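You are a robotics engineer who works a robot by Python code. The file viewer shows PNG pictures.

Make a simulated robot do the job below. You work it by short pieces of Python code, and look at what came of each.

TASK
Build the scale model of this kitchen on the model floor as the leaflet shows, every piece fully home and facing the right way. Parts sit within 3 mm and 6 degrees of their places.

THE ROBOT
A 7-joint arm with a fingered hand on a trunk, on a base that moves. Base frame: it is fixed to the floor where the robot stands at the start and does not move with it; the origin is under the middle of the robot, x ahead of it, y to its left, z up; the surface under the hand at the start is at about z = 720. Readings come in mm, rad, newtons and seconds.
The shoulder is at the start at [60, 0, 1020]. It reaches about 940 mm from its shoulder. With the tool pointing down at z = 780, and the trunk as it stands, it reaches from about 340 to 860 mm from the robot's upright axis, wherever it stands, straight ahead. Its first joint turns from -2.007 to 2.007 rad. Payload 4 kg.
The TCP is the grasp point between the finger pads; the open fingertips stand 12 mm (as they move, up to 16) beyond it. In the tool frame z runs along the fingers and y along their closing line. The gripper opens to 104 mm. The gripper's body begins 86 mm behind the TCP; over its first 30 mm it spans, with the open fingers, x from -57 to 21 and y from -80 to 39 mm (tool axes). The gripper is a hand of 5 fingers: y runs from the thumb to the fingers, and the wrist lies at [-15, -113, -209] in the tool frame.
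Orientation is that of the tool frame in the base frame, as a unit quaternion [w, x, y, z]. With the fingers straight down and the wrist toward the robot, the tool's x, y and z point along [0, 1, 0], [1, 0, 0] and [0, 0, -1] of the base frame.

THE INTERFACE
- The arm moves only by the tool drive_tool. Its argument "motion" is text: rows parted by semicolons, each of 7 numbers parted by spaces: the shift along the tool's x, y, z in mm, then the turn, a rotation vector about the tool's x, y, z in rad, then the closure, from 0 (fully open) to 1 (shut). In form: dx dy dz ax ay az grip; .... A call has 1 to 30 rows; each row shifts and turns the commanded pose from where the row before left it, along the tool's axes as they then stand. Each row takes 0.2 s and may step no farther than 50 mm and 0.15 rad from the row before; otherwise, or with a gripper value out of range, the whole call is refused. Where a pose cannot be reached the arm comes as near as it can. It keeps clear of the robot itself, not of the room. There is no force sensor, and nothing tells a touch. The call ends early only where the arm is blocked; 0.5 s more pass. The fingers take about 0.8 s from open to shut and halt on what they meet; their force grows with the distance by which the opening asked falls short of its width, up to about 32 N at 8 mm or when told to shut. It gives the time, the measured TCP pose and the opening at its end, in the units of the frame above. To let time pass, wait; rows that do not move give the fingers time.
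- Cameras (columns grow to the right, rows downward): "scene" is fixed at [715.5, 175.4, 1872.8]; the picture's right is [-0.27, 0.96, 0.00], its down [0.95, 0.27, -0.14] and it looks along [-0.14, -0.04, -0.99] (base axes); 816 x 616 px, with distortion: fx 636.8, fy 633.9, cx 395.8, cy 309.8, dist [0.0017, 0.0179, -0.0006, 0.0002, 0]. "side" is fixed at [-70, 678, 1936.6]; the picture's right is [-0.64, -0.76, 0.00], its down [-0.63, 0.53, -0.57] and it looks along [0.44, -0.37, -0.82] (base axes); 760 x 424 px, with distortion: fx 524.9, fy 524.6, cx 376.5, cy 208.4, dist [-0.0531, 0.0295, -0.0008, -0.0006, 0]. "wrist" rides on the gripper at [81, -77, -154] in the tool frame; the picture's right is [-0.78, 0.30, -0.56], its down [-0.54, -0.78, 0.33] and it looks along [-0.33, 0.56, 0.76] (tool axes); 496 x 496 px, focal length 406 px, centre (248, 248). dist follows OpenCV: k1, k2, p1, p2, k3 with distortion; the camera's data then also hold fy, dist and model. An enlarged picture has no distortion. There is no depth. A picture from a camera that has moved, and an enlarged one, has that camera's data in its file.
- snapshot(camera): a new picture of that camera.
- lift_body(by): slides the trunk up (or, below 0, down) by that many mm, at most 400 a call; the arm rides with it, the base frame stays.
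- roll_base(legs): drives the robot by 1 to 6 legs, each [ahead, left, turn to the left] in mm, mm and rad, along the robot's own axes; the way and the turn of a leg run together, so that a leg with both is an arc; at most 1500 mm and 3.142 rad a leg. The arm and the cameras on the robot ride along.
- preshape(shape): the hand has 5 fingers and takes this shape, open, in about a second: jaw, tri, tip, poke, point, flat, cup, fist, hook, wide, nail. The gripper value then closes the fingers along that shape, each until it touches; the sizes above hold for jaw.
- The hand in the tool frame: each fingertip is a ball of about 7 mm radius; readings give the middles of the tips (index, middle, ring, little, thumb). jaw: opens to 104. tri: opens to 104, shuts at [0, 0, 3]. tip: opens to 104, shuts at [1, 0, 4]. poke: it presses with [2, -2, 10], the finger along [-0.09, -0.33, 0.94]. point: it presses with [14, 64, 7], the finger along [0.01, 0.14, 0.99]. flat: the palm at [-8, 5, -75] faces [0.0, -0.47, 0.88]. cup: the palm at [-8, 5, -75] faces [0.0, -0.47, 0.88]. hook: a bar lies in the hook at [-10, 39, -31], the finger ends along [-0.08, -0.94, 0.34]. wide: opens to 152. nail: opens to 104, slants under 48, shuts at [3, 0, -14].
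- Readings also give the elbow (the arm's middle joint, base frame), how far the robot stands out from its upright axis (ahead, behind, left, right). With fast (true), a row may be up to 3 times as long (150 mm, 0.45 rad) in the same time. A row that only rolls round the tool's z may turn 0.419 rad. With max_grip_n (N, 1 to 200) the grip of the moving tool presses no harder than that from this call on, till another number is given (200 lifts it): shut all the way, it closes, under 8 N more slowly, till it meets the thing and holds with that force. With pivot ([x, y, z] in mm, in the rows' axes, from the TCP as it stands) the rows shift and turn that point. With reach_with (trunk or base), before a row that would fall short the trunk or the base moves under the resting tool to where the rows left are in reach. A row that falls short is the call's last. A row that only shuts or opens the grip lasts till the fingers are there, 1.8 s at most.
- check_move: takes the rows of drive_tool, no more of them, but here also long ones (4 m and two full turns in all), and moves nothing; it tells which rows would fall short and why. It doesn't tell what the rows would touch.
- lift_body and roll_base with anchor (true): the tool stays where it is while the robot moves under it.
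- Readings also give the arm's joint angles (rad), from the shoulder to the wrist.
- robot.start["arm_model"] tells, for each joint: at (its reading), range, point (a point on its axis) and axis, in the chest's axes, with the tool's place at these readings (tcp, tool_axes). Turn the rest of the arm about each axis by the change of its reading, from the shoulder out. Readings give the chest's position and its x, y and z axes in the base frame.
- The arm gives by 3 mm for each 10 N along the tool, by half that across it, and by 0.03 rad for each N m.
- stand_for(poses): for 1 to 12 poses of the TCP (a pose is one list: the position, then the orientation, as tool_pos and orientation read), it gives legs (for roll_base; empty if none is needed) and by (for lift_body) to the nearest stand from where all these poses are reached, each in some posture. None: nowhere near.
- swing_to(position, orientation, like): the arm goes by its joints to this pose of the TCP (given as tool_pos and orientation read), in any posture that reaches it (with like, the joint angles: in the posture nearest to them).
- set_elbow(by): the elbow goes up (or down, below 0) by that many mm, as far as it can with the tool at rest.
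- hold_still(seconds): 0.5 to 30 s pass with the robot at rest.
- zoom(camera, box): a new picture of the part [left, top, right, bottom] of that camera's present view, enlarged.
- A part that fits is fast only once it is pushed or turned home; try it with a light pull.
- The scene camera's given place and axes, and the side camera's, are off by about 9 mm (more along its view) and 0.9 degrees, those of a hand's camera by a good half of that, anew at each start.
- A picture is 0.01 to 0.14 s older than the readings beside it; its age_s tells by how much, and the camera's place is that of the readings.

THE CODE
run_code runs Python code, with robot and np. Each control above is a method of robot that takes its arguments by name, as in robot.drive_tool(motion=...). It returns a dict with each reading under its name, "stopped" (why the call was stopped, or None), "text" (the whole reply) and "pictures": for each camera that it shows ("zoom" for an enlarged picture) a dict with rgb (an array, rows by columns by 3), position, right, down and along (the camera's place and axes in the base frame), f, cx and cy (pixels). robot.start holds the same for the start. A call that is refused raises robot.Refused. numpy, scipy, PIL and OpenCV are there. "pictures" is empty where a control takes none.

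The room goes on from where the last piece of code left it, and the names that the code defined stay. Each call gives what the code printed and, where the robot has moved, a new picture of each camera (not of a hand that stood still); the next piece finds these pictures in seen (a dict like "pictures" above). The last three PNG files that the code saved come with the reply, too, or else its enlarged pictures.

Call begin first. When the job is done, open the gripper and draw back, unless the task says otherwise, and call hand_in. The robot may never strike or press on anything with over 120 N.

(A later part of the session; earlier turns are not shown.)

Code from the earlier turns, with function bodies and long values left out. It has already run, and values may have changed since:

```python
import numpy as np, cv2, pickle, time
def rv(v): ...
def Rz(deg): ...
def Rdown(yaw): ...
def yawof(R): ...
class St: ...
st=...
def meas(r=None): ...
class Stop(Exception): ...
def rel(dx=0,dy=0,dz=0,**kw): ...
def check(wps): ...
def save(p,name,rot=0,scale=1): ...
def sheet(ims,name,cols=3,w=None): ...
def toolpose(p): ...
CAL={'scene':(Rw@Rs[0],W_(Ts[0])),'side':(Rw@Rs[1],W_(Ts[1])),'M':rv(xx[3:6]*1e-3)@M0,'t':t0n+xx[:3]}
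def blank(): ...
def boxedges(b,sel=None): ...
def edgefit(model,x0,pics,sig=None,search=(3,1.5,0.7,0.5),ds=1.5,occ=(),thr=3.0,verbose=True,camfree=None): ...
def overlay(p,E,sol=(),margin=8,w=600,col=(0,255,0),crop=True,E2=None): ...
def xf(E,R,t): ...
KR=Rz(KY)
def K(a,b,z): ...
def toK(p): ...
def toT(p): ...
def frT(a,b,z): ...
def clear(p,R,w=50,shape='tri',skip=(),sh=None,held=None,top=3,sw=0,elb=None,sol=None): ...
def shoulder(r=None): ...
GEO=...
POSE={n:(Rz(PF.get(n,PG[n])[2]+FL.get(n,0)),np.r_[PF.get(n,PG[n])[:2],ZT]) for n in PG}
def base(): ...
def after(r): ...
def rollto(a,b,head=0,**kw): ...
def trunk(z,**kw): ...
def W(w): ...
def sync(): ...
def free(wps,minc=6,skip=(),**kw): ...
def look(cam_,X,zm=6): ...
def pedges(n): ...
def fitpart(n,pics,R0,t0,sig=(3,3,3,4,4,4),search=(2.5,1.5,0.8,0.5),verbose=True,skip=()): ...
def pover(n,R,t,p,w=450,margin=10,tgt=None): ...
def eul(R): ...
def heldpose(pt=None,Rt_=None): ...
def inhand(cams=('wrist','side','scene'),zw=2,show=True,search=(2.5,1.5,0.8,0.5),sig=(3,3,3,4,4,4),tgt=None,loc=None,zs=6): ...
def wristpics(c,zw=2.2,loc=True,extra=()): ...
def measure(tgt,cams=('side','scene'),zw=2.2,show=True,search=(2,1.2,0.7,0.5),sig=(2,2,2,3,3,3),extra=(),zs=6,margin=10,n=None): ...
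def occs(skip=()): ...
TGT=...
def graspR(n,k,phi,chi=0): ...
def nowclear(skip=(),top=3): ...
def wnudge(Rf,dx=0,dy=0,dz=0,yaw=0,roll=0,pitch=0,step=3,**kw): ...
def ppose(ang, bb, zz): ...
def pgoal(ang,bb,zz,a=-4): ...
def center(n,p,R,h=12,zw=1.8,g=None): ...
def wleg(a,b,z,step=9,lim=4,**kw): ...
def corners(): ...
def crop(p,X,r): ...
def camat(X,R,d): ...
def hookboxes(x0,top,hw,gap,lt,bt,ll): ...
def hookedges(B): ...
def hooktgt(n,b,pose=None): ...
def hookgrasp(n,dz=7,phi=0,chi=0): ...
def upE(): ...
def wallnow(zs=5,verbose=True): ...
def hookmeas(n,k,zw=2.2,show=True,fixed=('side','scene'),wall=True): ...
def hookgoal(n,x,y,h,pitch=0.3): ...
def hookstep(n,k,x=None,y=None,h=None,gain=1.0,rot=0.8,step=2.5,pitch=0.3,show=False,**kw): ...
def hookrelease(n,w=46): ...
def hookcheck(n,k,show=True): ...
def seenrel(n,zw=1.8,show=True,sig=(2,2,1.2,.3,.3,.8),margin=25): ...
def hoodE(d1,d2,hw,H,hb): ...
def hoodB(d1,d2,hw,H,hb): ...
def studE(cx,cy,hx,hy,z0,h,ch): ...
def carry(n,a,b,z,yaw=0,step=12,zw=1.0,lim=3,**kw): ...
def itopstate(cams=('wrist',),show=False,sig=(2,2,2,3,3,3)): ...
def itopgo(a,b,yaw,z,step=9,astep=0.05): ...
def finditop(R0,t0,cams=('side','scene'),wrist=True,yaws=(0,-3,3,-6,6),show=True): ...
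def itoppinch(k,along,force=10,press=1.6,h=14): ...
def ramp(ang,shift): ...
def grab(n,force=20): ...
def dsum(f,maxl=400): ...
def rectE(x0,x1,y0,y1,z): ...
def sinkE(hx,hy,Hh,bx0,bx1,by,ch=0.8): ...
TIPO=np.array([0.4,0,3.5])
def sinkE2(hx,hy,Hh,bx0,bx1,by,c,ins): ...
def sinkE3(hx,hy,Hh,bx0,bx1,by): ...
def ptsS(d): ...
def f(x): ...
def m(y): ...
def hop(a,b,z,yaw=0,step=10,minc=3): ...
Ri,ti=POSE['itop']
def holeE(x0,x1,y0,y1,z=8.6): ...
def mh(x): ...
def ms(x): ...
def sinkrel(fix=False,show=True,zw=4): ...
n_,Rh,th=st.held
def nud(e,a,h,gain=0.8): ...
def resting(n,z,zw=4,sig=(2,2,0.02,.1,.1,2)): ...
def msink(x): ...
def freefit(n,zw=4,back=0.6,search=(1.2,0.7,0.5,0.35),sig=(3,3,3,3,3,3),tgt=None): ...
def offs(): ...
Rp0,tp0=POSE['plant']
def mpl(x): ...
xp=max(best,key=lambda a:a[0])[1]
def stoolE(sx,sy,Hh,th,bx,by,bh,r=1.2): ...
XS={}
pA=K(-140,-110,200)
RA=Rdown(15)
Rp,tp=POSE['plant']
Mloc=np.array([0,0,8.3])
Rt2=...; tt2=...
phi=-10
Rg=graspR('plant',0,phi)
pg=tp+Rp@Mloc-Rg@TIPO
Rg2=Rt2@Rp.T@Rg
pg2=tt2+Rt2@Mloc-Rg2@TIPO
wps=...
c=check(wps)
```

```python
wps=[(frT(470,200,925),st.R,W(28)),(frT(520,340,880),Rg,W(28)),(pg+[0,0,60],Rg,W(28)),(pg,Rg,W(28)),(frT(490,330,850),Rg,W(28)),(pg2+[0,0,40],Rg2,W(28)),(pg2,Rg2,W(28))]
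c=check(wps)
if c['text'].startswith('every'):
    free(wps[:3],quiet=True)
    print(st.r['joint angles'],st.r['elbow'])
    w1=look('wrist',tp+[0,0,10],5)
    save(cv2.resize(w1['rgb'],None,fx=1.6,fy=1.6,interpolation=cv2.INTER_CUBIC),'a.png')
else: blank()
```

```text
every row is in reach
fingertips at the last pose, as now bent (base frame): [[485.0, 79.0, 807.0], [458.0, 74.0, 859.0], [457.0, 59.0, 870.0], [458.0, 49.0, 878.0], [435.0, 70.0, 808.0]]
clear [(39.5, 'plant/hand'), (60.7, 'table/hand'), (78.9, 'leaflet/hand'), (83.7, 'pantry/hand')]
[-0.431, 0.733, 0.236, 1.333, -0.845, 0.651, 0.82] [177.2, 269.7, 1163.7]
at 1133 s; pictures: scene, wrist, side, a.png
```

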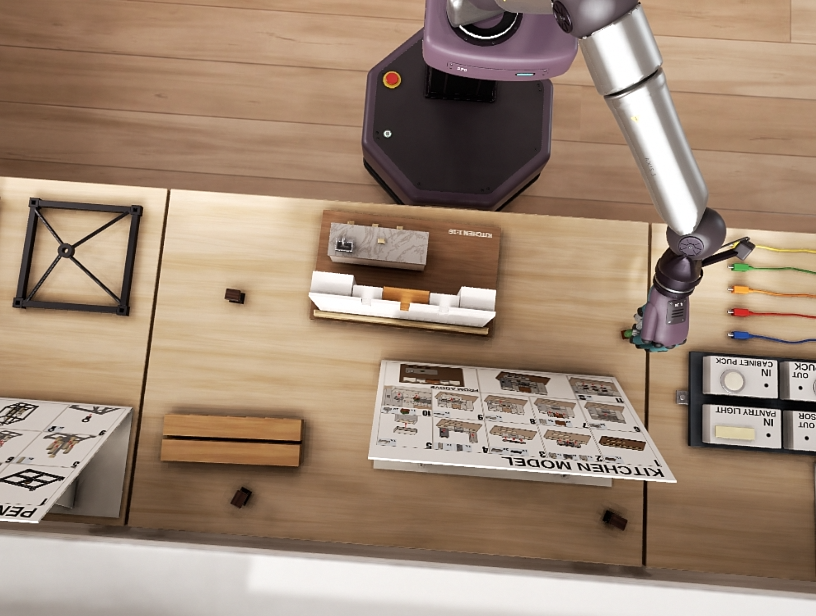

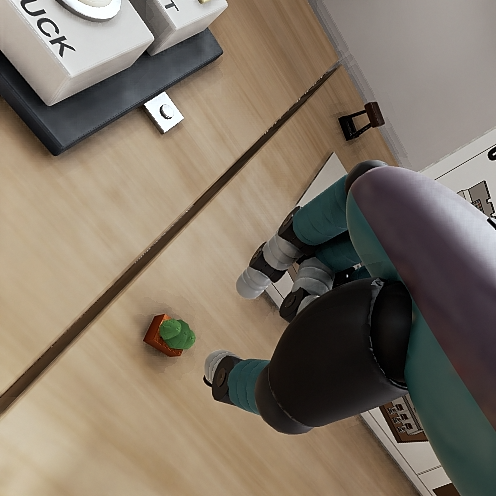

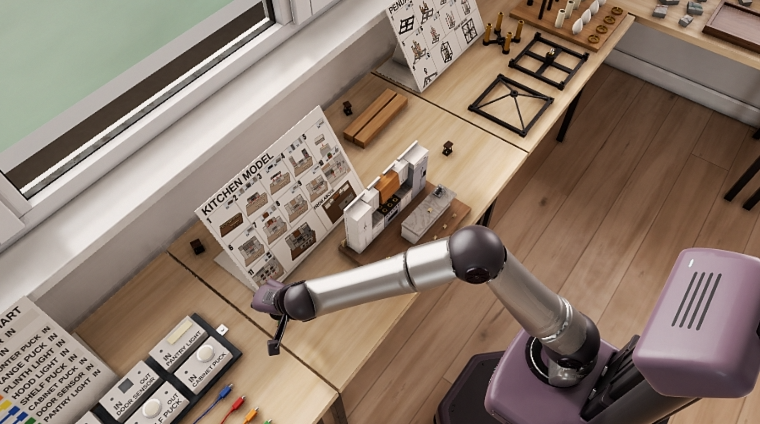

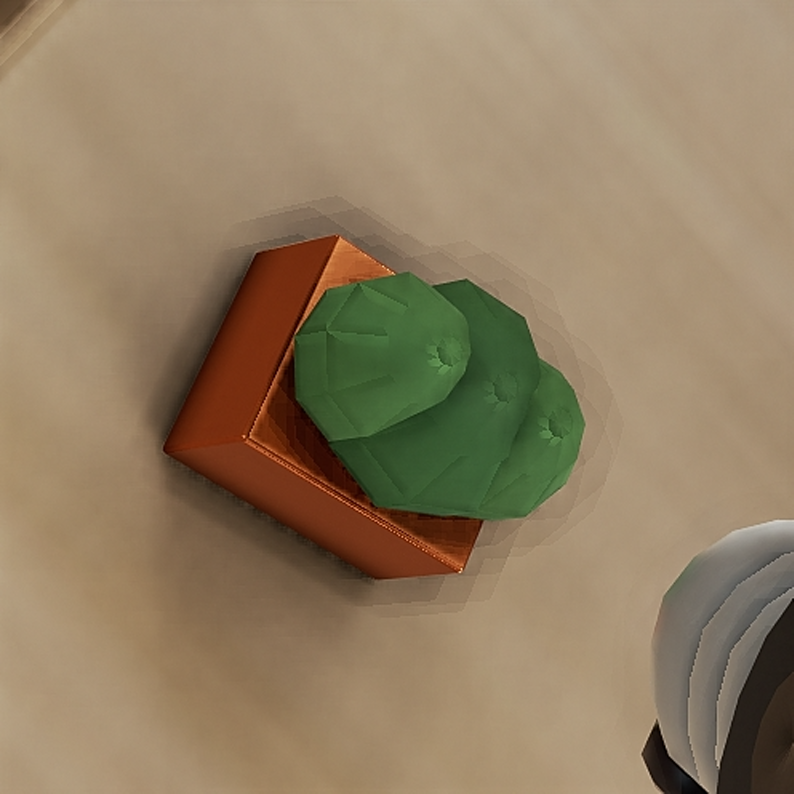

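```python
def mpl2(x):
    R=Rz(x[2])@Rp; t=tp+[x[0],x[1],x[6]]
    b=[-x[3],x[3],-x[4],x[4],0,x[5]]
    return xf(np.array(boxedges(b)),R,t),[(R,t,b),(R,t,[-6.5,6.5,-9.5,9.5,x[5]+1.5,21])]
x=edgefit(mpl2,[0,0,0,7.83,9.83,11.2,0],[w1],sig=[3,3,3,.3,.3,1,.3],search=(3,2,1.2,0.7,0.4))
print(toolpose(w1)[0]-st.p)
free([(pg+[0,0,14],Rg,W(28))],minc=0,step=15,quiet=True)
def relpart(n,zw=4,sig=(3,3,0.5,.3,.3,2),search=(3,2,1.2,0.7,0.4),zc=8):
    R0,t0=POSE[n]
    wz=look('wrist',t0+[0,0,zc],zw); pt,Rt_=toolpose(wz)
    R,t=fitpart(n,[wz],R0,t0,sig=sig,search=search)
    tips=(np.array(st.r['fingertips'])[[0,4]]@Rt_.T+pt-t)@R
    err=pt-st.p-(t-t0)
    print('tips in part',tips,'hand err',err,'yaw',eul(R@R0.T)[2].round(1))
    save(pover(n,R,t,wz,w=700,margin=18),'a.png'); return err
err=relpart('plant')
```

```text
fit [ 0.5  -0.49  0.15  7.89  9.78 11.22  0.  ] sd [0.18 0.1  0.29 0.05 0.07 0.14 0.3 ] inl wr:69/70
[ 0.18  0.4  -0.88]
clear [(7.0, 'plant/hand'), (14.7, 'table/hand'), (57.7, 'leaflet/hand')]
fit [-1.55 -1.24 -0.05 -0.06 -0.11  0.38] sd [0.28 0.14 0.44 0.24 0.24 0.33] inl wr:56/57
tips in part [[ 21.26  -1.6   22.3 ]
 [-20.74  -1.56  23.9 ]] hand err [ 0.51 -0.74  0.12] yaw 0.4
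at 1135 s; pictures: scene, wrist, side, a.png
```

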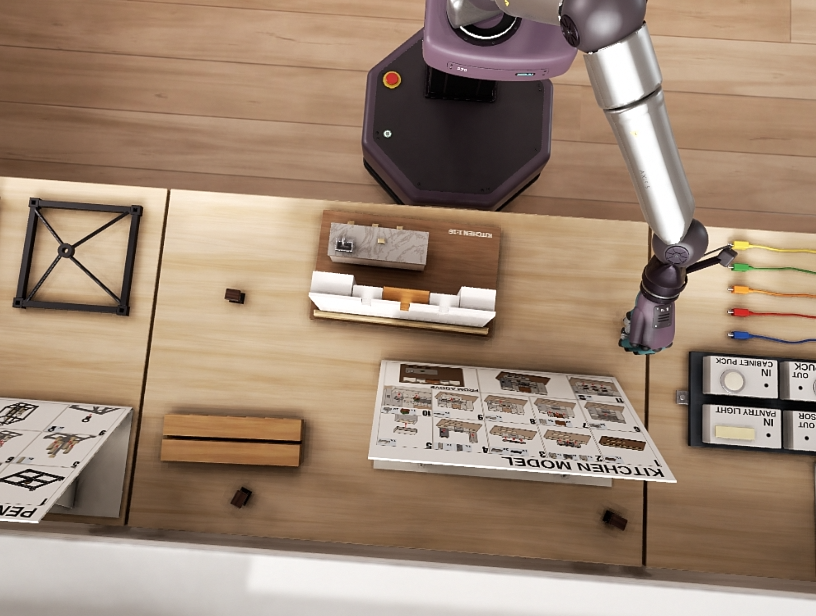

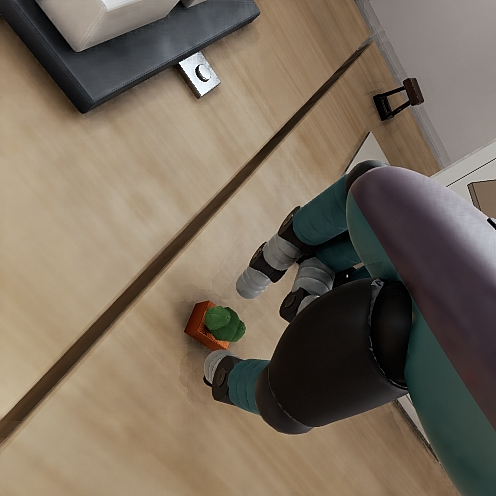

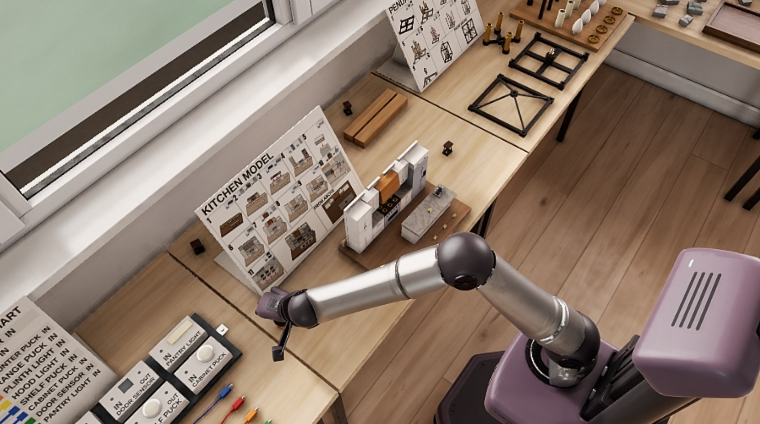

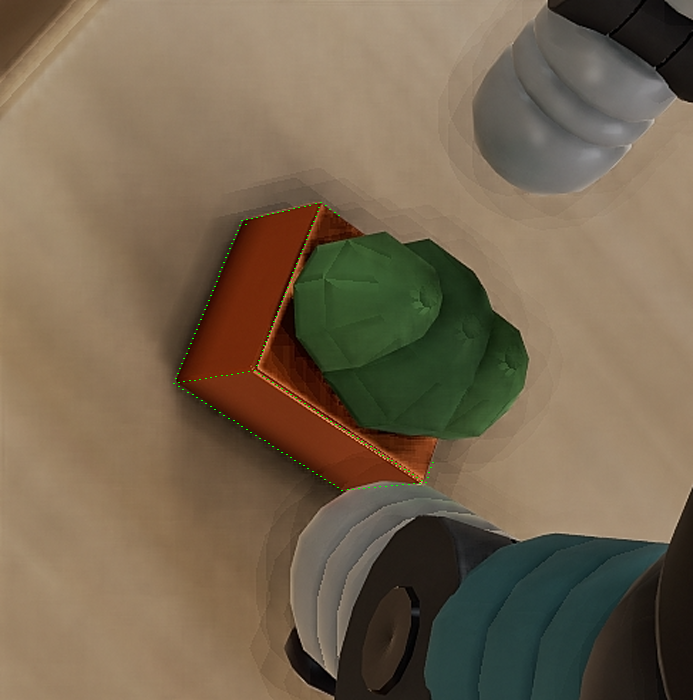

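```python
wnudge(Rp,dx=0.5,dy=1.2,dz=-8,pitch=-2.0,step=5)
wnudge(Rp,dz=-6.8,step=2.5)
err=relpart('plant'); print(meas()[0]-st.p)
```

```text
fit [-0.58  0.46 -0.38 -0.08 -0.18  0.62] sd [0.3  0.14 0.39 0.25 0.26 0.34] inl wr:53/60
tips in part [[ 22.5    0.48  10.14]
 [-19.53   0.63  10.16]] hand err [0.62 0.37 1.97] yaw 0.6
[-0.01  0.77  2.99]
at 1137 s; pictures: scene, wrist, side, a.png
```

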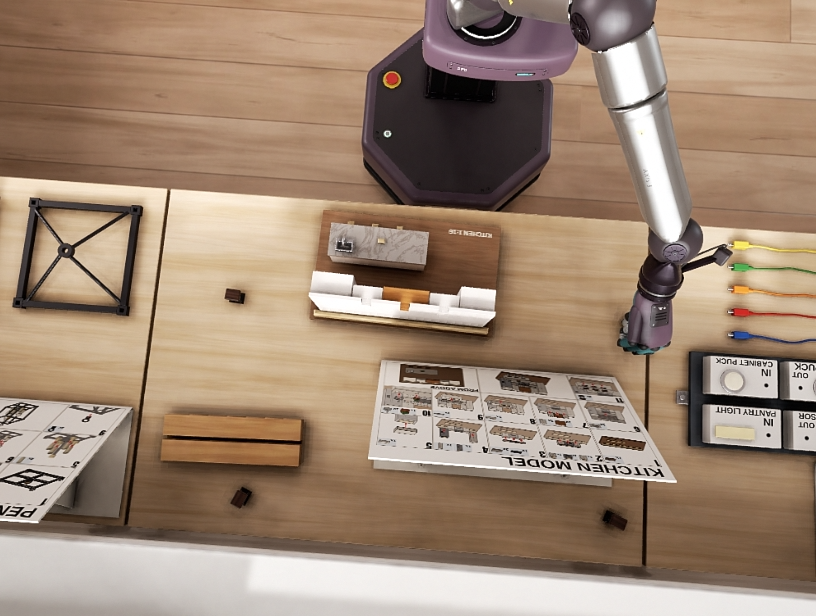

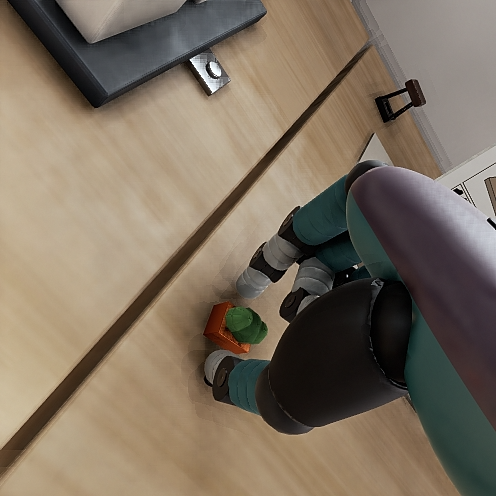

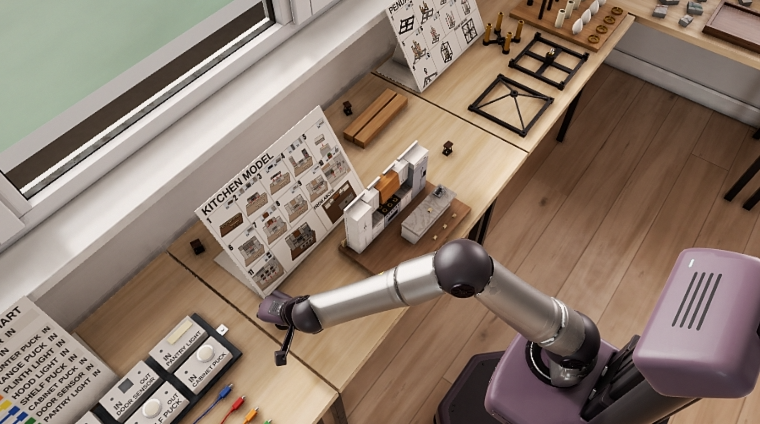

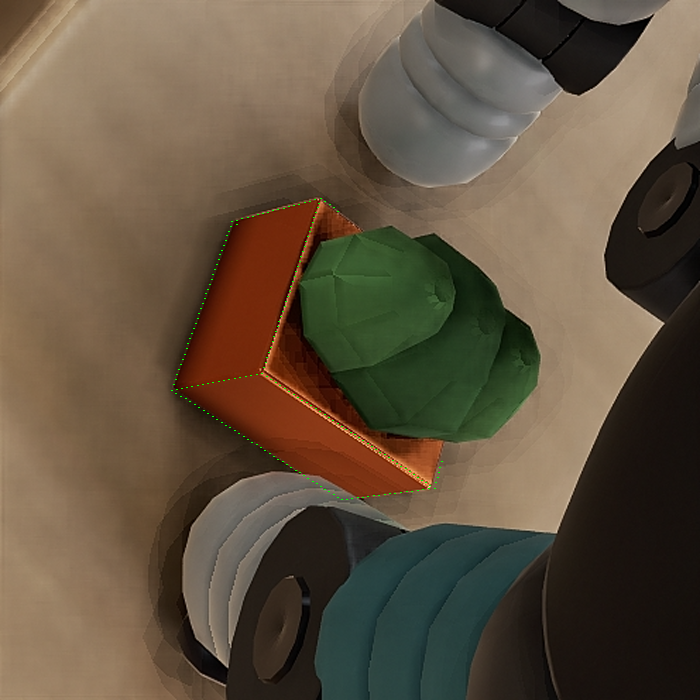

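```python
print(st.r['fingertips'])
wnudge(Rp,dx=-0.4,dy=-0.3,dz=-1.2,step=1.5)
err=relpart('plant'); print(meas()[0]-st.p, st.r['fingertips'])
```

```text
[[0.1, 20.9, 3.7], [-8.0, -4.0, -47.2], [-25.0, -7.3, -54.9], [-36.6, -8.6, -62.0], [-0.4, -21.1, 2.3]]
fit [-0.   -0.23 -0.06 -0.03 -0.18  0.51] sd [0.29 0.15 0.38 0.24 0.25 0.32] inl wr:58/64
tips in part [[ 21.95   0.65   9.76]
 [-21.09   0.59  10.14]] hand err [0.3  0.67 2.82] yaw 0.5
[0.01 0.92 2.89] [[0.1, 20.9, 3.7], [-8.0, -4.0, -47.2], [-25.0, -7.3, -54.9], [-36.6, -8.6, -62.0], [-0.6, -22.1, 2.0]]
at 1137 s; pictures: scene, wrist, side, a.png
```

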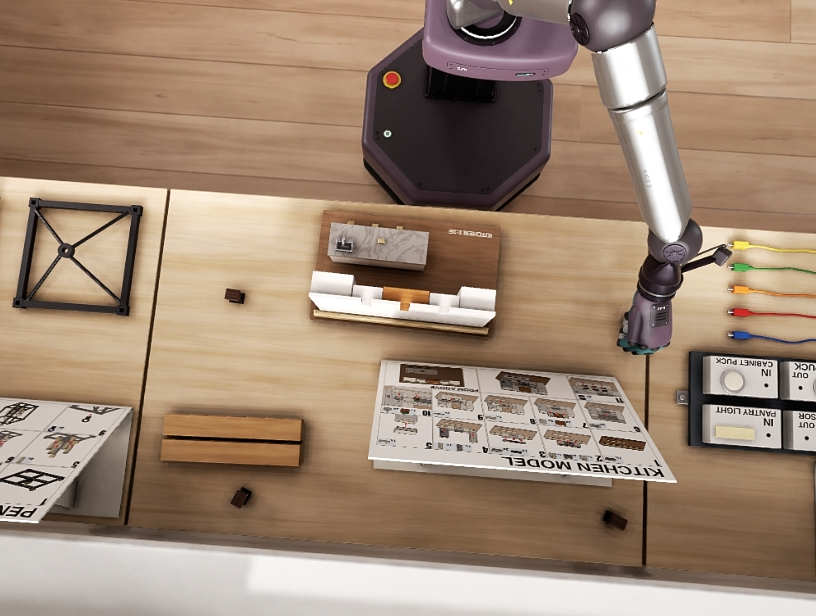

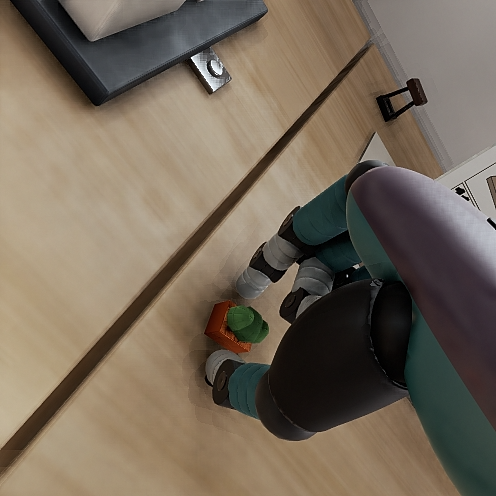

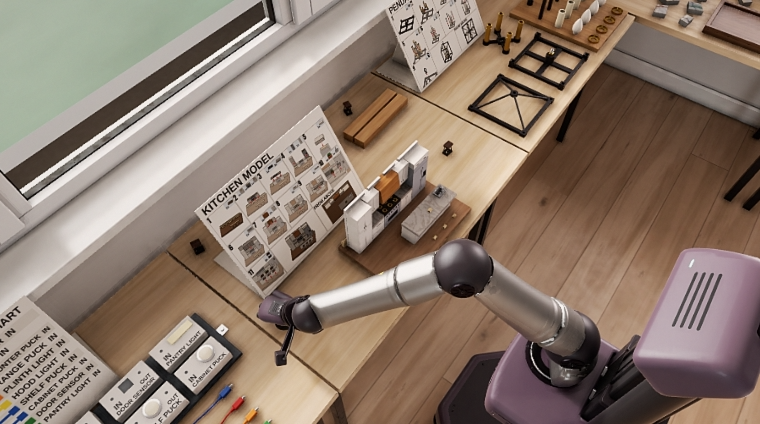

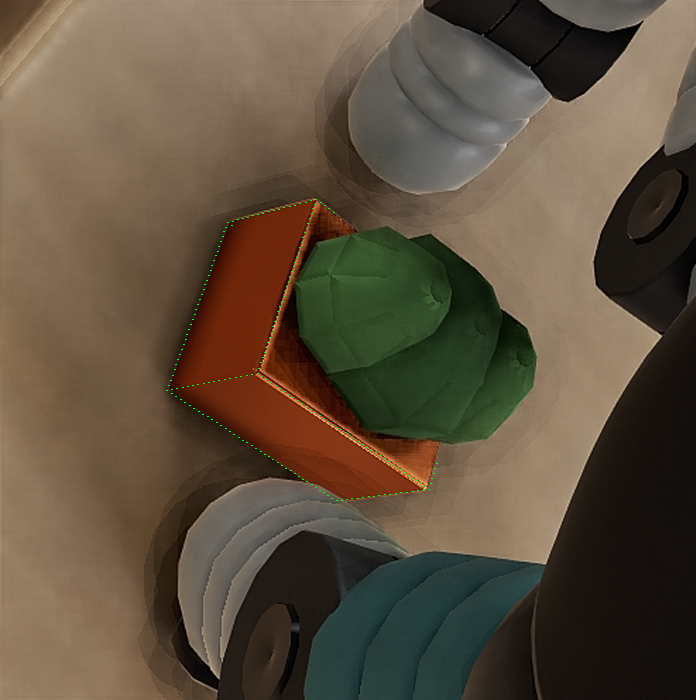

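```python
wnudge(Rp,dx=0.3,dy=-0.3,dz=2.5,step=2)
err=relpart('plant'); print(meas()[0]-st.p, st.r['fingertips'])
grab('plant',6)
rel(dz=8,step=3,quiet=True)
print(st.r['gripper_width'])
inhand(('wrist','scene','side'),zw=4,search=(3,2,1.2,0.7,0.4),sig=(2,2,2,6,6,6))
n_,Rh,th=st.held
print('tips in part',(np.array(st.r['fingertips'])[[0,4]]-th)@Rh, 'tilt',eul(POSE['plant'][0]@Rp.T)@Rp, POSE['plant'][1]-tp)
```

```text
fit [ 0.71  0.53 -0.17 -0.07 -0.15  0.52] sd [0.3  0.15 0.4  0.25 0.25 0.34] inl wr:54/60
tips in part [[ 22.9    0.27  10.93]
 [-19.79   1.12   9.98]] hand err [0.91 0.93 1.51] yaw 0.5
[-0.1   0.35  1.59] [[0.1, 20.9, 3.7], [-8.0, -4.0, -47.2], [-25.0, -7.3, -54.9], [-36.6, -8.6, -62.0], [0.5, -21.8, 3.2]]
grip w 10.7 [[0.2, 12.6, 4.1], [-7.8, -3.4, -57.7], [0.0, -12.7, 2.8]]
10.1
fit [ 1.38  1.2   0.45 -0.3  -1.    1.73] sd [0.8  0.33 1.04 0.62 0.65 0.61] inl wr:37/37
in hand: shift [ 0.29  1.86 -0.44] turn [-1.05 -0.66 -1.6 ]
Traceback (most recent call last):
  File "code249", line 6, in <module>
    inhand(('wrist','scene','side'),zw=4,search=(3,2,1.2,0.7,0.4),sig=(2,2,2,6,6,6))
    ~~~~~~^^^^^^^^^^^^^^^^^^^^^^^^^^^^^^^^^^^^^^^^^^^^^^^^^^^^^^^^^^^^^^^^^^^^^^^^^^
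ValueError: need at least one array to concatenate
at 1142 s; pictures: scene, wrist, side, a.png
```

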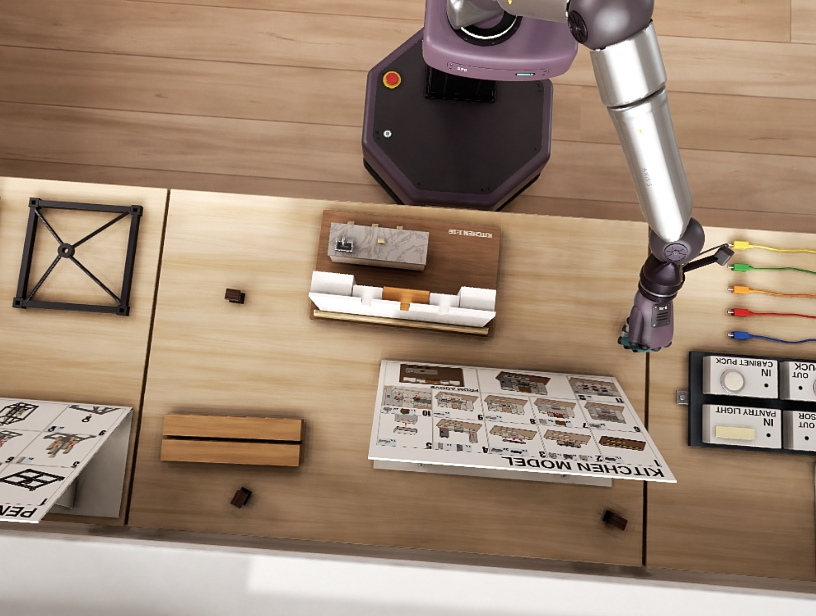

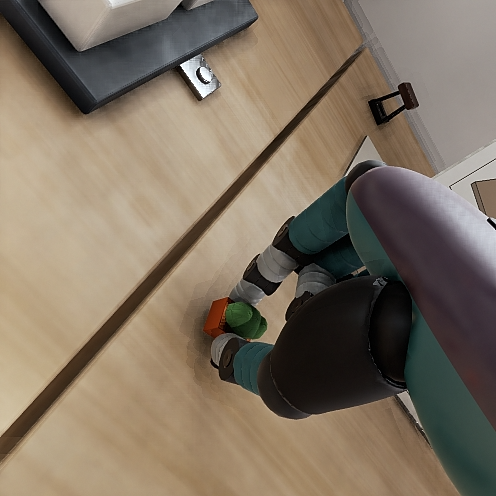

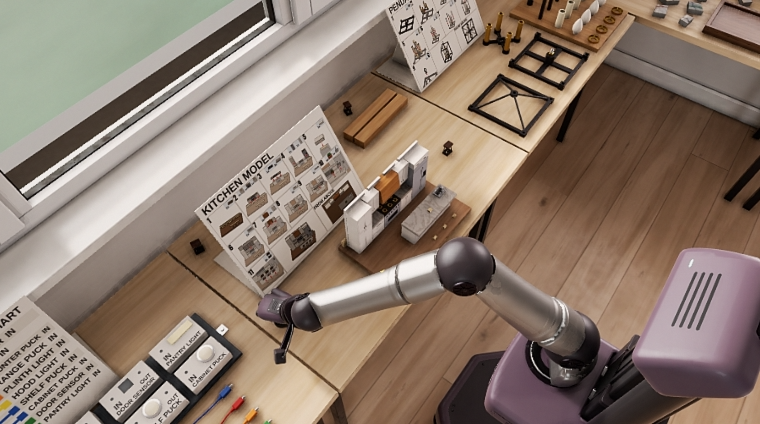

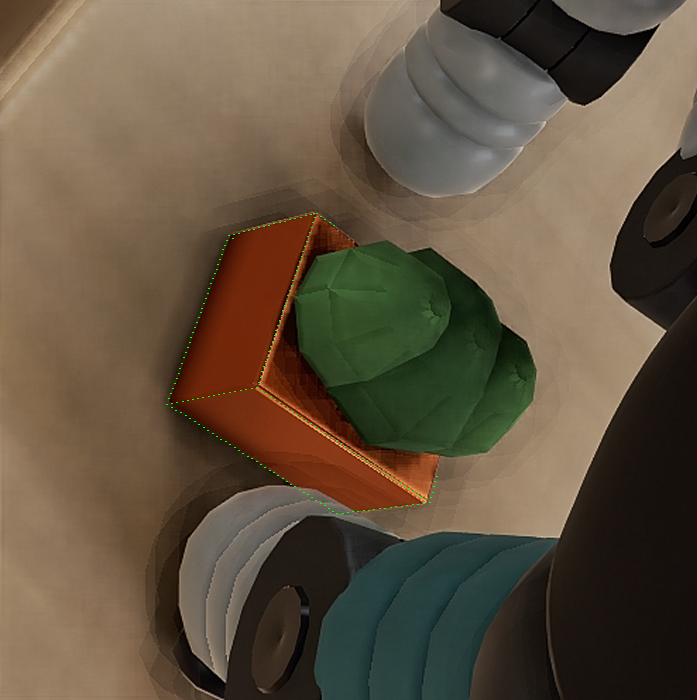

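```python
def chk(zw=4,show=True,sig=(1,1,1,4,4,4),search=(2,1.2,0.7,0.4)):
    inhand(('wrist',),zw=zw,search=search,sig=sig,show=show)
    n_,Rh,th=st.held
    print(' tips in part',((np.array(st.r['fingertips'])[[0,4]]-th)@Rh).round(1).tolist(),'w',st.r['gripper_width'],'degK',eul(POSE[n_][0]@KR.T)@KR)
chk(show=False)
print(toK(POSE['plant'][1]))
hop(-60,330,-6,yaw=8,step=10)
chk(show=False)
hop(-105,260,-4,yaw=0,step=12)
chk()
```

```text
fit [ 0.07 -0.01  0.   -0.23  0.04  0.25] sd [0.52 0.22 0.67 0.6  0.65 0.58] inl wr:37/37
in hand: shift [-0.06  0.04  0.01] turn [ 0.09 -0.18 -0.27]
 tips in part [[13.0, -0.4, 8.6], [-14.3, -0.5, 10.0]] w 10.1 degK [-0.78 -0.54 18.59]
[  8.4  406.42 -11.05]
clear [(7.9, 'table/held'), (61.2, 'leaflet/hand'), (121.3, 'strut/hand'), (134.2, 'floor/hand')]
fit [-0.12 -0.01 -0.02  0.43 -1.    0.16] sd [0.69 0.39 0.82 1.96 2.3  0.93] inl wr:14/37
in hand: shift [ 0.04 -0.01  0.01] turn [-1.09  0.13  0.01]
 tips in part [[13.1, -0.5, 8.4], [-14.1, -0.5, 10.3]] w 10.1 degK [ 0.29 -1.3   8.07]
clear [(11.7, 'table/held'), (70.3, 'floor/hand'), (94.7, 'pantry/hand'), (124.5, 'leaflet/hand')]
fit [-0.16  0.08 -0.2  -0.48 -0.34 -1.67] sd [0.62 0.48 0.83 2.23 2.04 0.98] inl wr:14/37
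in hand: shift [ 0.08 -0.12  0.19] turn [ 0.01 -0.54  1.69]
 tips in part [[13.3, -0.3, 8.6], [-13.9, -1.0, 10.5]] w 10.1 degK [-0.46 -0.22 -1.65]
at 1147 s; pictures: scene, wrist, side, a.png
```

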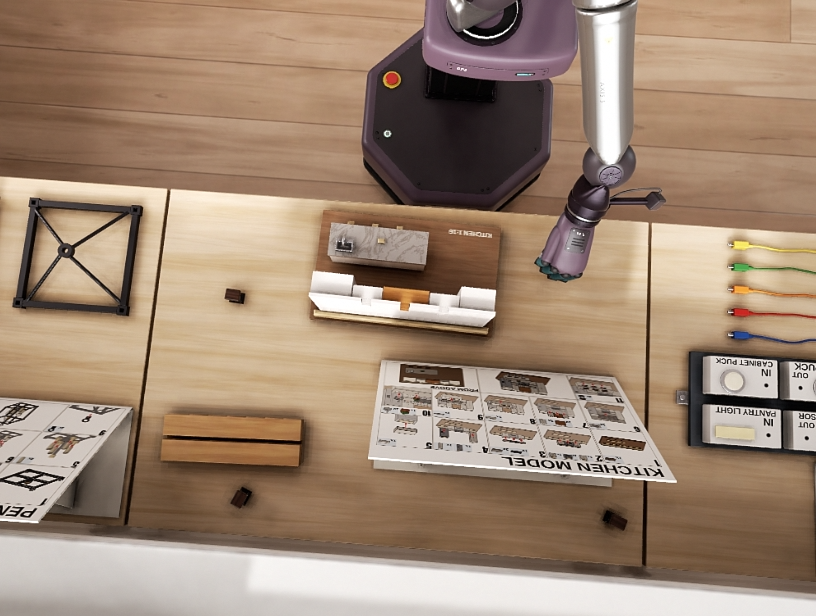

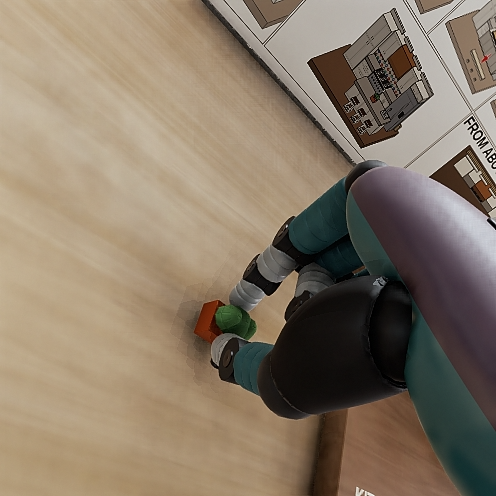

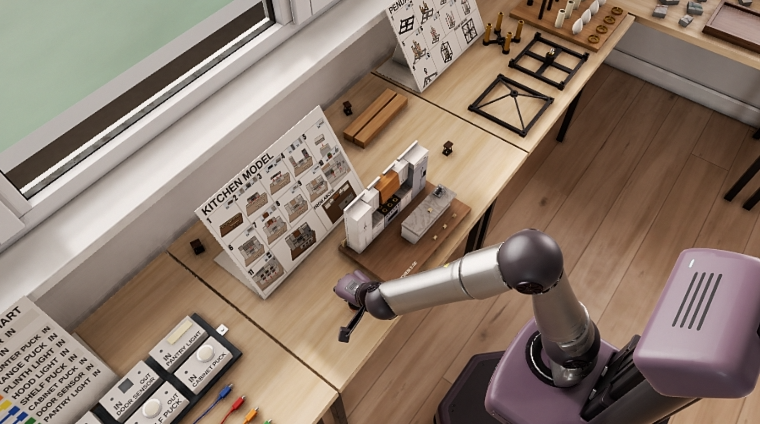

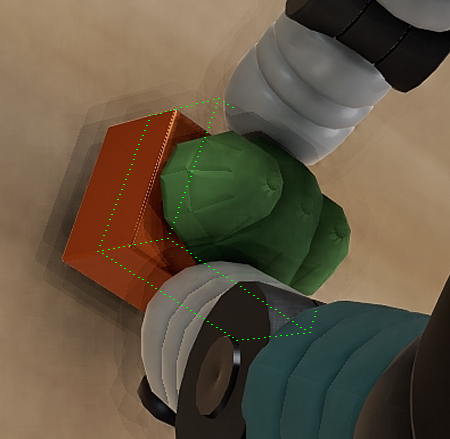

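```python
def refind(n,zw=4,dzs=(0,-3,-6,-9),sig=(2,2,2,6,6,6)):
    R0,t0=heldpose(); wz=look('wrist',t0+[0,0,5],zw); pt,Rt_=toolpose(wz); R0,t0=heldpose(pt,Rt_)
    out=[]
    for dz in dzs:
        R,t=fitpart(n,[wz],R0,t0+[0,0,dz],sig=sig,search=(2.5,1.5,0.8,0.4),verbose=False); out.append((edgefit.inl[0]*edgefit.obs[0][5],R,t))
    s,R,t=max(out,key=lambda a:a[0]); print([round(o[0]) for o in out])
    POSE[n]=(R,t); st.held=(n,Rt_.T@R,Rt_.T@(t-pt))
    print('K',toK(t),'deg',eul(R@KR.T)@KR,'tips',((np.array(st.r['fingertips'])[[0,4]]@Rt_.T+pt-t)@R).round(1).tolist(),'w',st.r['gripper_width'])
    save(pover(n,R,t,wz,w=700,margin=14),'a.png')
refind('plant'); print(st.r['fingertips'])
```

```text
[18, 46, 46, 46]
K [-104.78  261.35   -8.1 ] deg [ 0.79  0.54 -0.21] tips [[13.8, -1.2, 14.1], [-13.4, -1.3, 15.7]] w 10.1
[[0.7, 13.0, 4.4], [-7.7, -3.2, -53.8], [-24.6, -6.0, -60.3], [-35.6, -6.6, -67.8], [-0.6, -14.2, 2.5]]
at 1147 s; pictures: a.png
```

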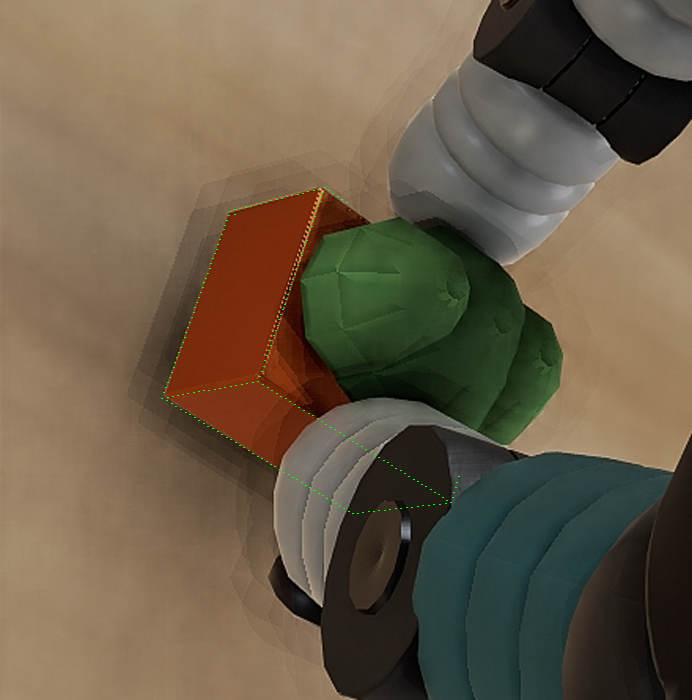

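```python
robot.hold_still(seconds=3)
refind('plant',dzs=(0,-3))
hop(-105,300,-8,step=12); hop(-105,250,-4,step=12); hop(-105,250,-8,step=4)
refind('plant',dzs=(0,-3))
```

```text
[45, 43]
K [-104.63  261.2    -8.45] deg [ 0.89  0.76 -0.23] tips [[13.6, -1.0, 14.5], [-13.6, -1.0, 16.0]] w 10.1
clear [(8.6, 'table/held'), (77.4, 'floor/hand'), (101.2, 'pantry/hand')]
clear [(10.5, 'table/held'), (67.3, 'floor/hand'), (86.8, 'pantry/hand')]
clear [(10.0, 'table/held'), (64.5, 'floor/hand'), (86.8, 'pantry/hand')]
[43, 45]
K [-104.94  249.86   -9.51] deg [0.62 0.13 0.42] tips [[13.0, -0.2, 15.8], [-14.3, -0.0, 17.3]] w 10.1
at 1153 s; pictures: scene, wrist, side, a.png
```

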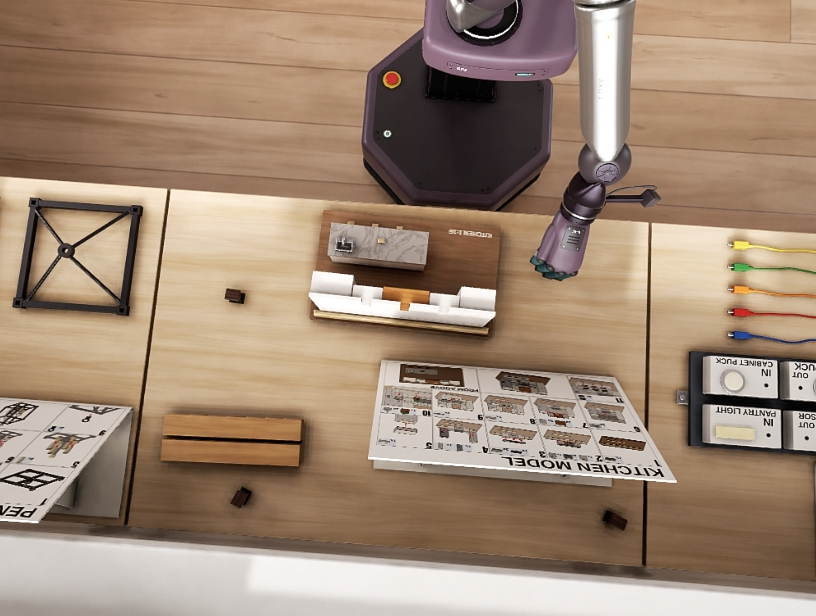

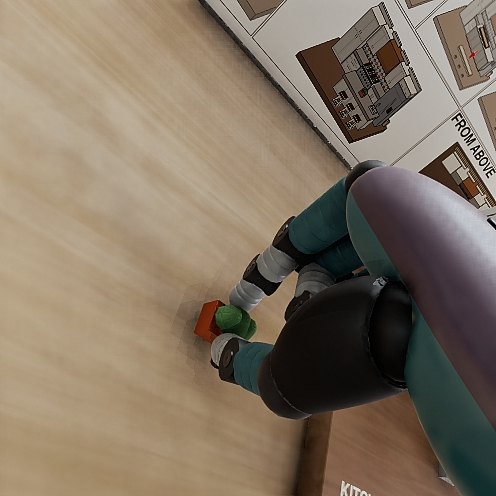

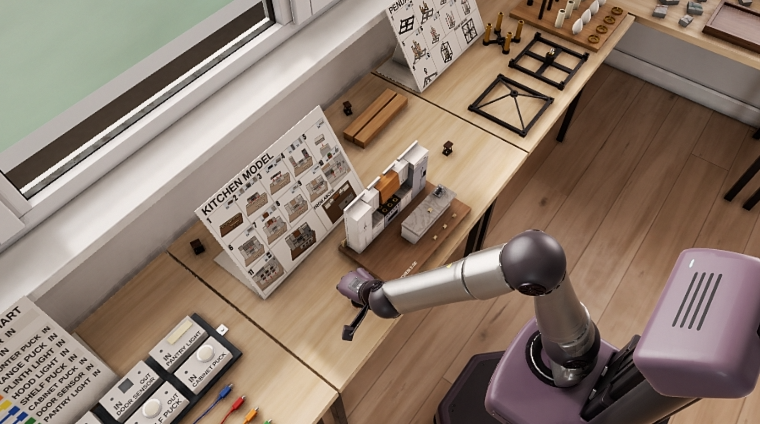

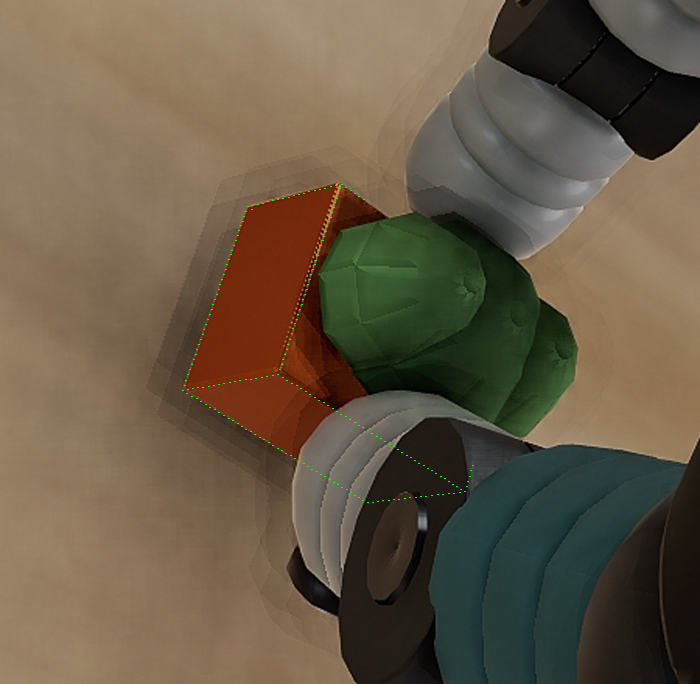

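```python
n_,Rh,th=st.held
vt=th+Rh@[0,0,5]-CAL['t']; vt/=np.linalg.norm(vt)
st.held=(n_,Rh,th-1.3*vt); HP0=st.held
def wzfix():
    return robot.zoom(camera='wrist',box=[170,270,270,370])['pictures']['zoom']['rgb']
def potmask(im):
    f=im.astype(float); m=(f[...,0]>2.0*f[...,1])&(f[...,0]>60)
    ys,xs=np.nonzero(m); return np.array([np.percentile(xs,1),np.percentile(ys,1),np.percentile(ys,99),m.sum()])
ref=potmask(wzfix()); print(ref)
for a,b,z in [(-108,220,12),(-108,130,12),(-108,70,30),(-108,62,72),(-104,-10,72)]:
    hop(a,b,z,step=12,minc=4)
    m=potmask(wzfix()); print(m-ref)
    if abs(m-ref)[:3].max()>12: raise Stop('moved')
hop(-100.8,-52.9,72.5,step=8)
print(potmask(wzfix())-ref)
wide,wz=wristpics(heldpose()[1]+[0,0,3],4)
pt,Rt_=toolpose(wz); R,t=heldpose(pt,Rt_)
pp=[look(k,t+[0,0,3],6) for k in ('side','scene')]
print((t-TGT['plant'][1])@KR, eul(R@TGT['plant'][0].T)@KR)
sheet([pover('plant',R,t,p,w=600,margin=12,tgt=TGT['plant']) for p in [wz]+pp],'a.png',cols=3)
```

```text
[  127.   156.   354. 17632.]
clear [(13.7, 'table/held'), (52.2, 'floor/held'), (62.9, 'floor/hand'), (69.1, 'pantry/hand')]
[   -1.    -1.     1. -2080.]
clear [(12.0, 'floor/held'), (30.0, 'table/held'), (49.9, 'pantry/hand')]
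[   -1.     0.     1. -1133.]
clear [(14.2, 'floor/held'), (19.5, 'itop/hand'), (29.0, 'island/hand'), (32.2, 'table/held')]
[   -2.    -1.     2. -3152.]
clear [(26.1, 'itop/hand'), (26.6, 'itop/held'), (30.2, 'island/held'), (37.0, 'floor/held')]
[   -1.    -1.     2. -2845.]
clear [(11.0, 'itop/held'), (16.4, 'island/held'), (52.5, 'pantry/hand'), (53.1, 'hood/hand')]
[   -1.    -1.     1. -3055.]
clear [(11.0, 'itop/held'), (16.4, 'island/held'), (38.9, 'sink/held'), (43.8, 'sink/hand')]
[   -1.    -1.     1. -3232.]
locfloor [ 1.42  0.15 -0.23 -0.34 -1.77  0.85] inl 0.62 of 1372 sd [0.07 0.06 0.08]
[-0.69 -0.36 11.54] [ 0.08  0.18 -0.07]
at 1164 s; pictures: scene, wrist, side, a.png
```

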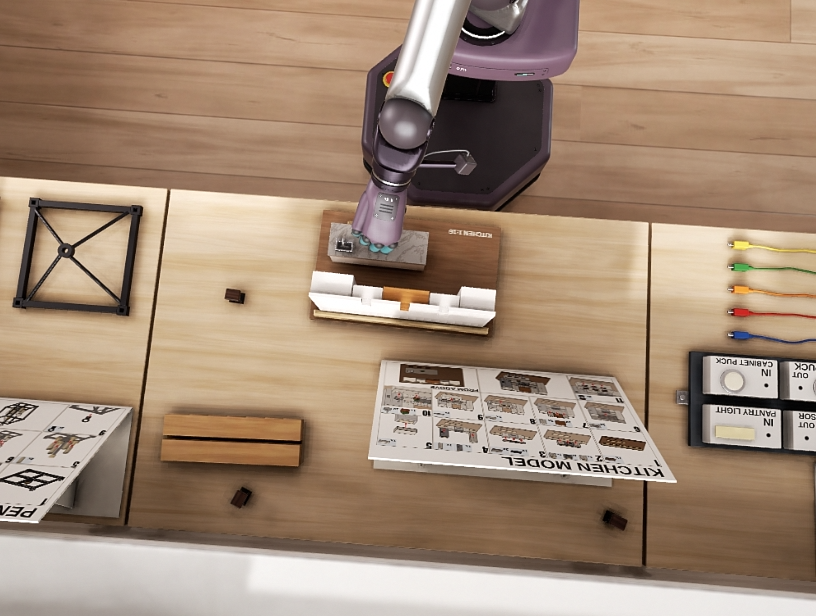

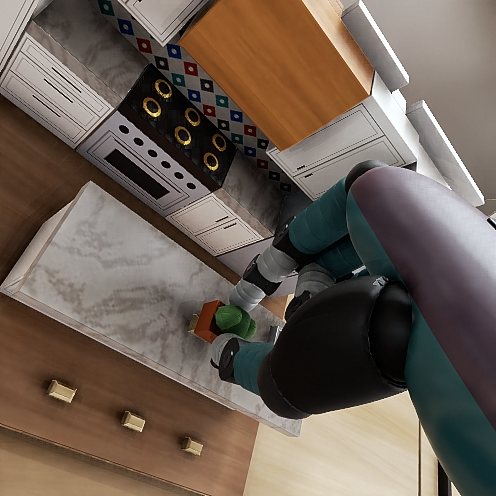

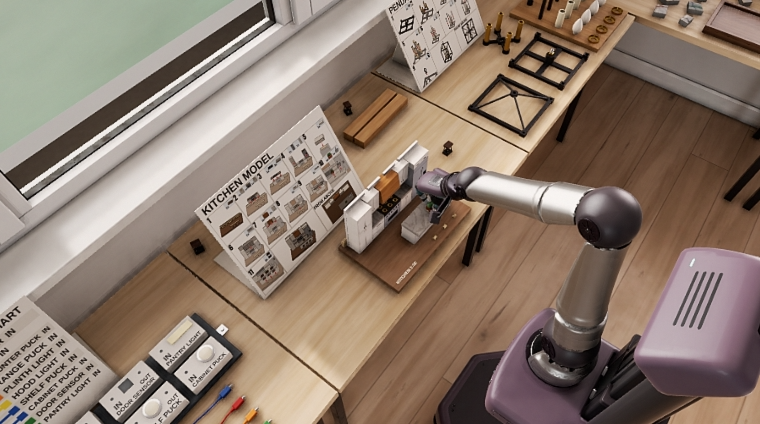

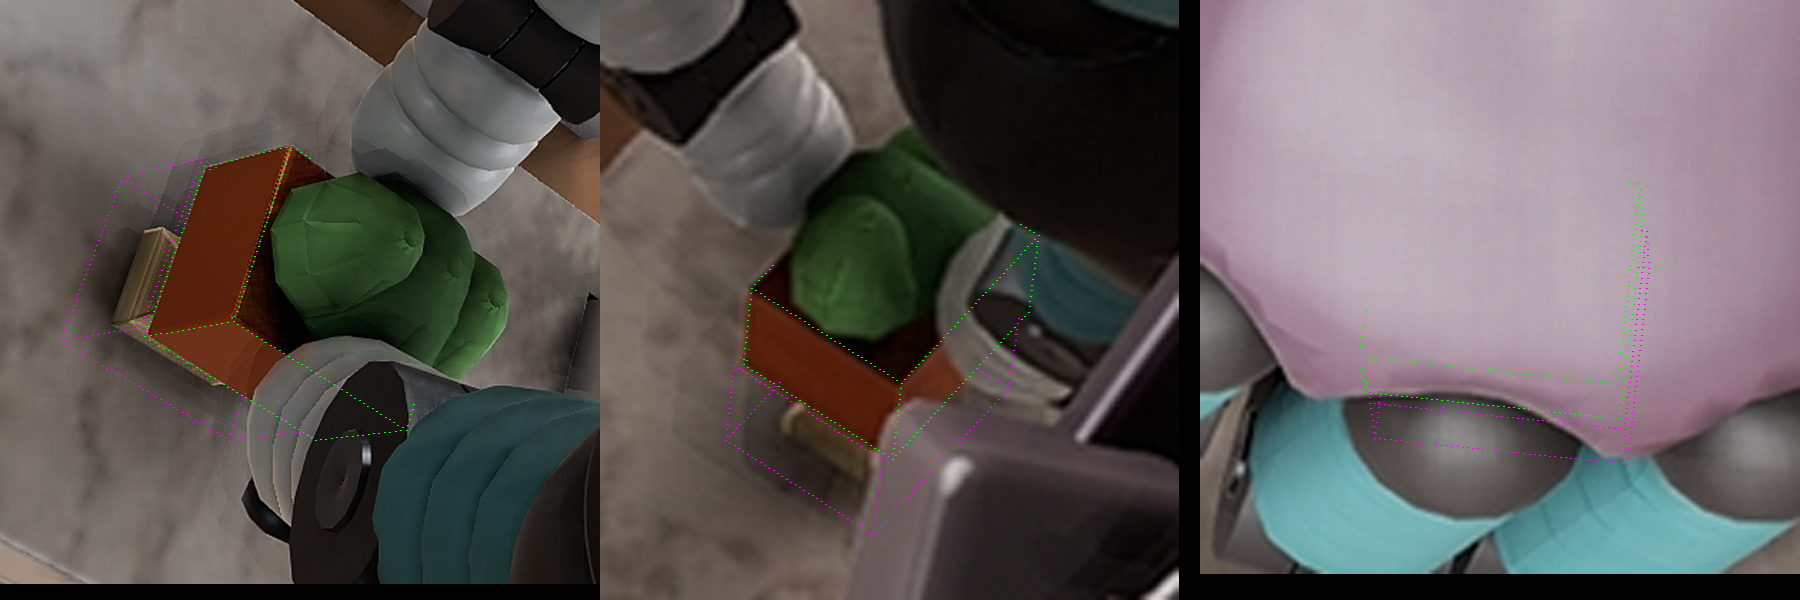

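```python
def heldrel(n,zw=4,depth=0.05,show=True,fix=(),search=(1.5,1,0.6,0.35),zc=5,sig=3):
    R0,t0=heldpose(); tgt=TGT[n]
    wide,wz=wristpics(t0+[0,0,zc],zw)
    pt,Rt_=toolpose(wz); R0,t0=heldpose(pt,Rt_)
    c=np.array([0,0,float(zc)])
    vd=t0+R0@c-wz['position']; vd/=np.linalg.norm(vd)
    e1=np.cross(vd,[0,0,1]); e1/=np.linalg.norm(e1); B_=np.array([e1,np.cross(vd,e1),vd]).T
    def pose(x):
        R=rv(np.radians(x[3:6]))@R0
        return R, t0+R0@c-R@c+B_@x[:3]
    def m(x):
        R,t=pose(x); return xf(pedges(n),R,t),[(R,t,b) for b in OCC.get(n,GEO[n])]
    pics=[wz]+[look(k,t0+[0,0,zc],6) for k in fix]
    x=edgefit(m,np.zeros(6),pics,sig=[2,2,depth,sig,sig,sig],search=search,occ=occs((n,)))
    R,t=pose(x); POSE[n]=(R,t); st.held=(n,Rt_.T@R,Rt_.T@(t-pt))
    measure.e=(t-tgt[1])@KR; measure.a=eul(R@tgt[0].T)@KR; measure.tool=(pt,Rt_)
    print(n,'off',measure.e,'deg',measure.a,'tool-cmd',(pt-st.p)@KR,'view',vd@KR,'w',st.r['gripper_width'])
    heldrel.pics=pics
    if show: sheet([overlay(p,*m(x),margin=10,w=650,E2=xf(pedges(n),*tgt)) for p in pics],'a.png',cols=len(pics))
OCC={}
nud([-0.69,-0.36,11.54],[0,0,0],5.8,gain=0.9)
heldrel('plant')
```

```text
locfloor [-0.22  0.22 -0.04  0.42 -1.78 -0.12] inl 0.63 of 1371 sd [0.06 0.06 0.08]
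fit [-0.01  0.04  0.    0.31 -0.   -0.22] sd [0.07 0.08 0.05 0.53 0.52 0.44] inl wr:46/46
plant off [-0.36 -0.05  6.35] deg [ 0.38  0.05 -0.33] tool-cmd [-0.79 -0.4   0.59] view [ 0.37 -0.56 -0.74] w 10.1
at 1165 s; pictures: scene, wrist, side, a.png
```

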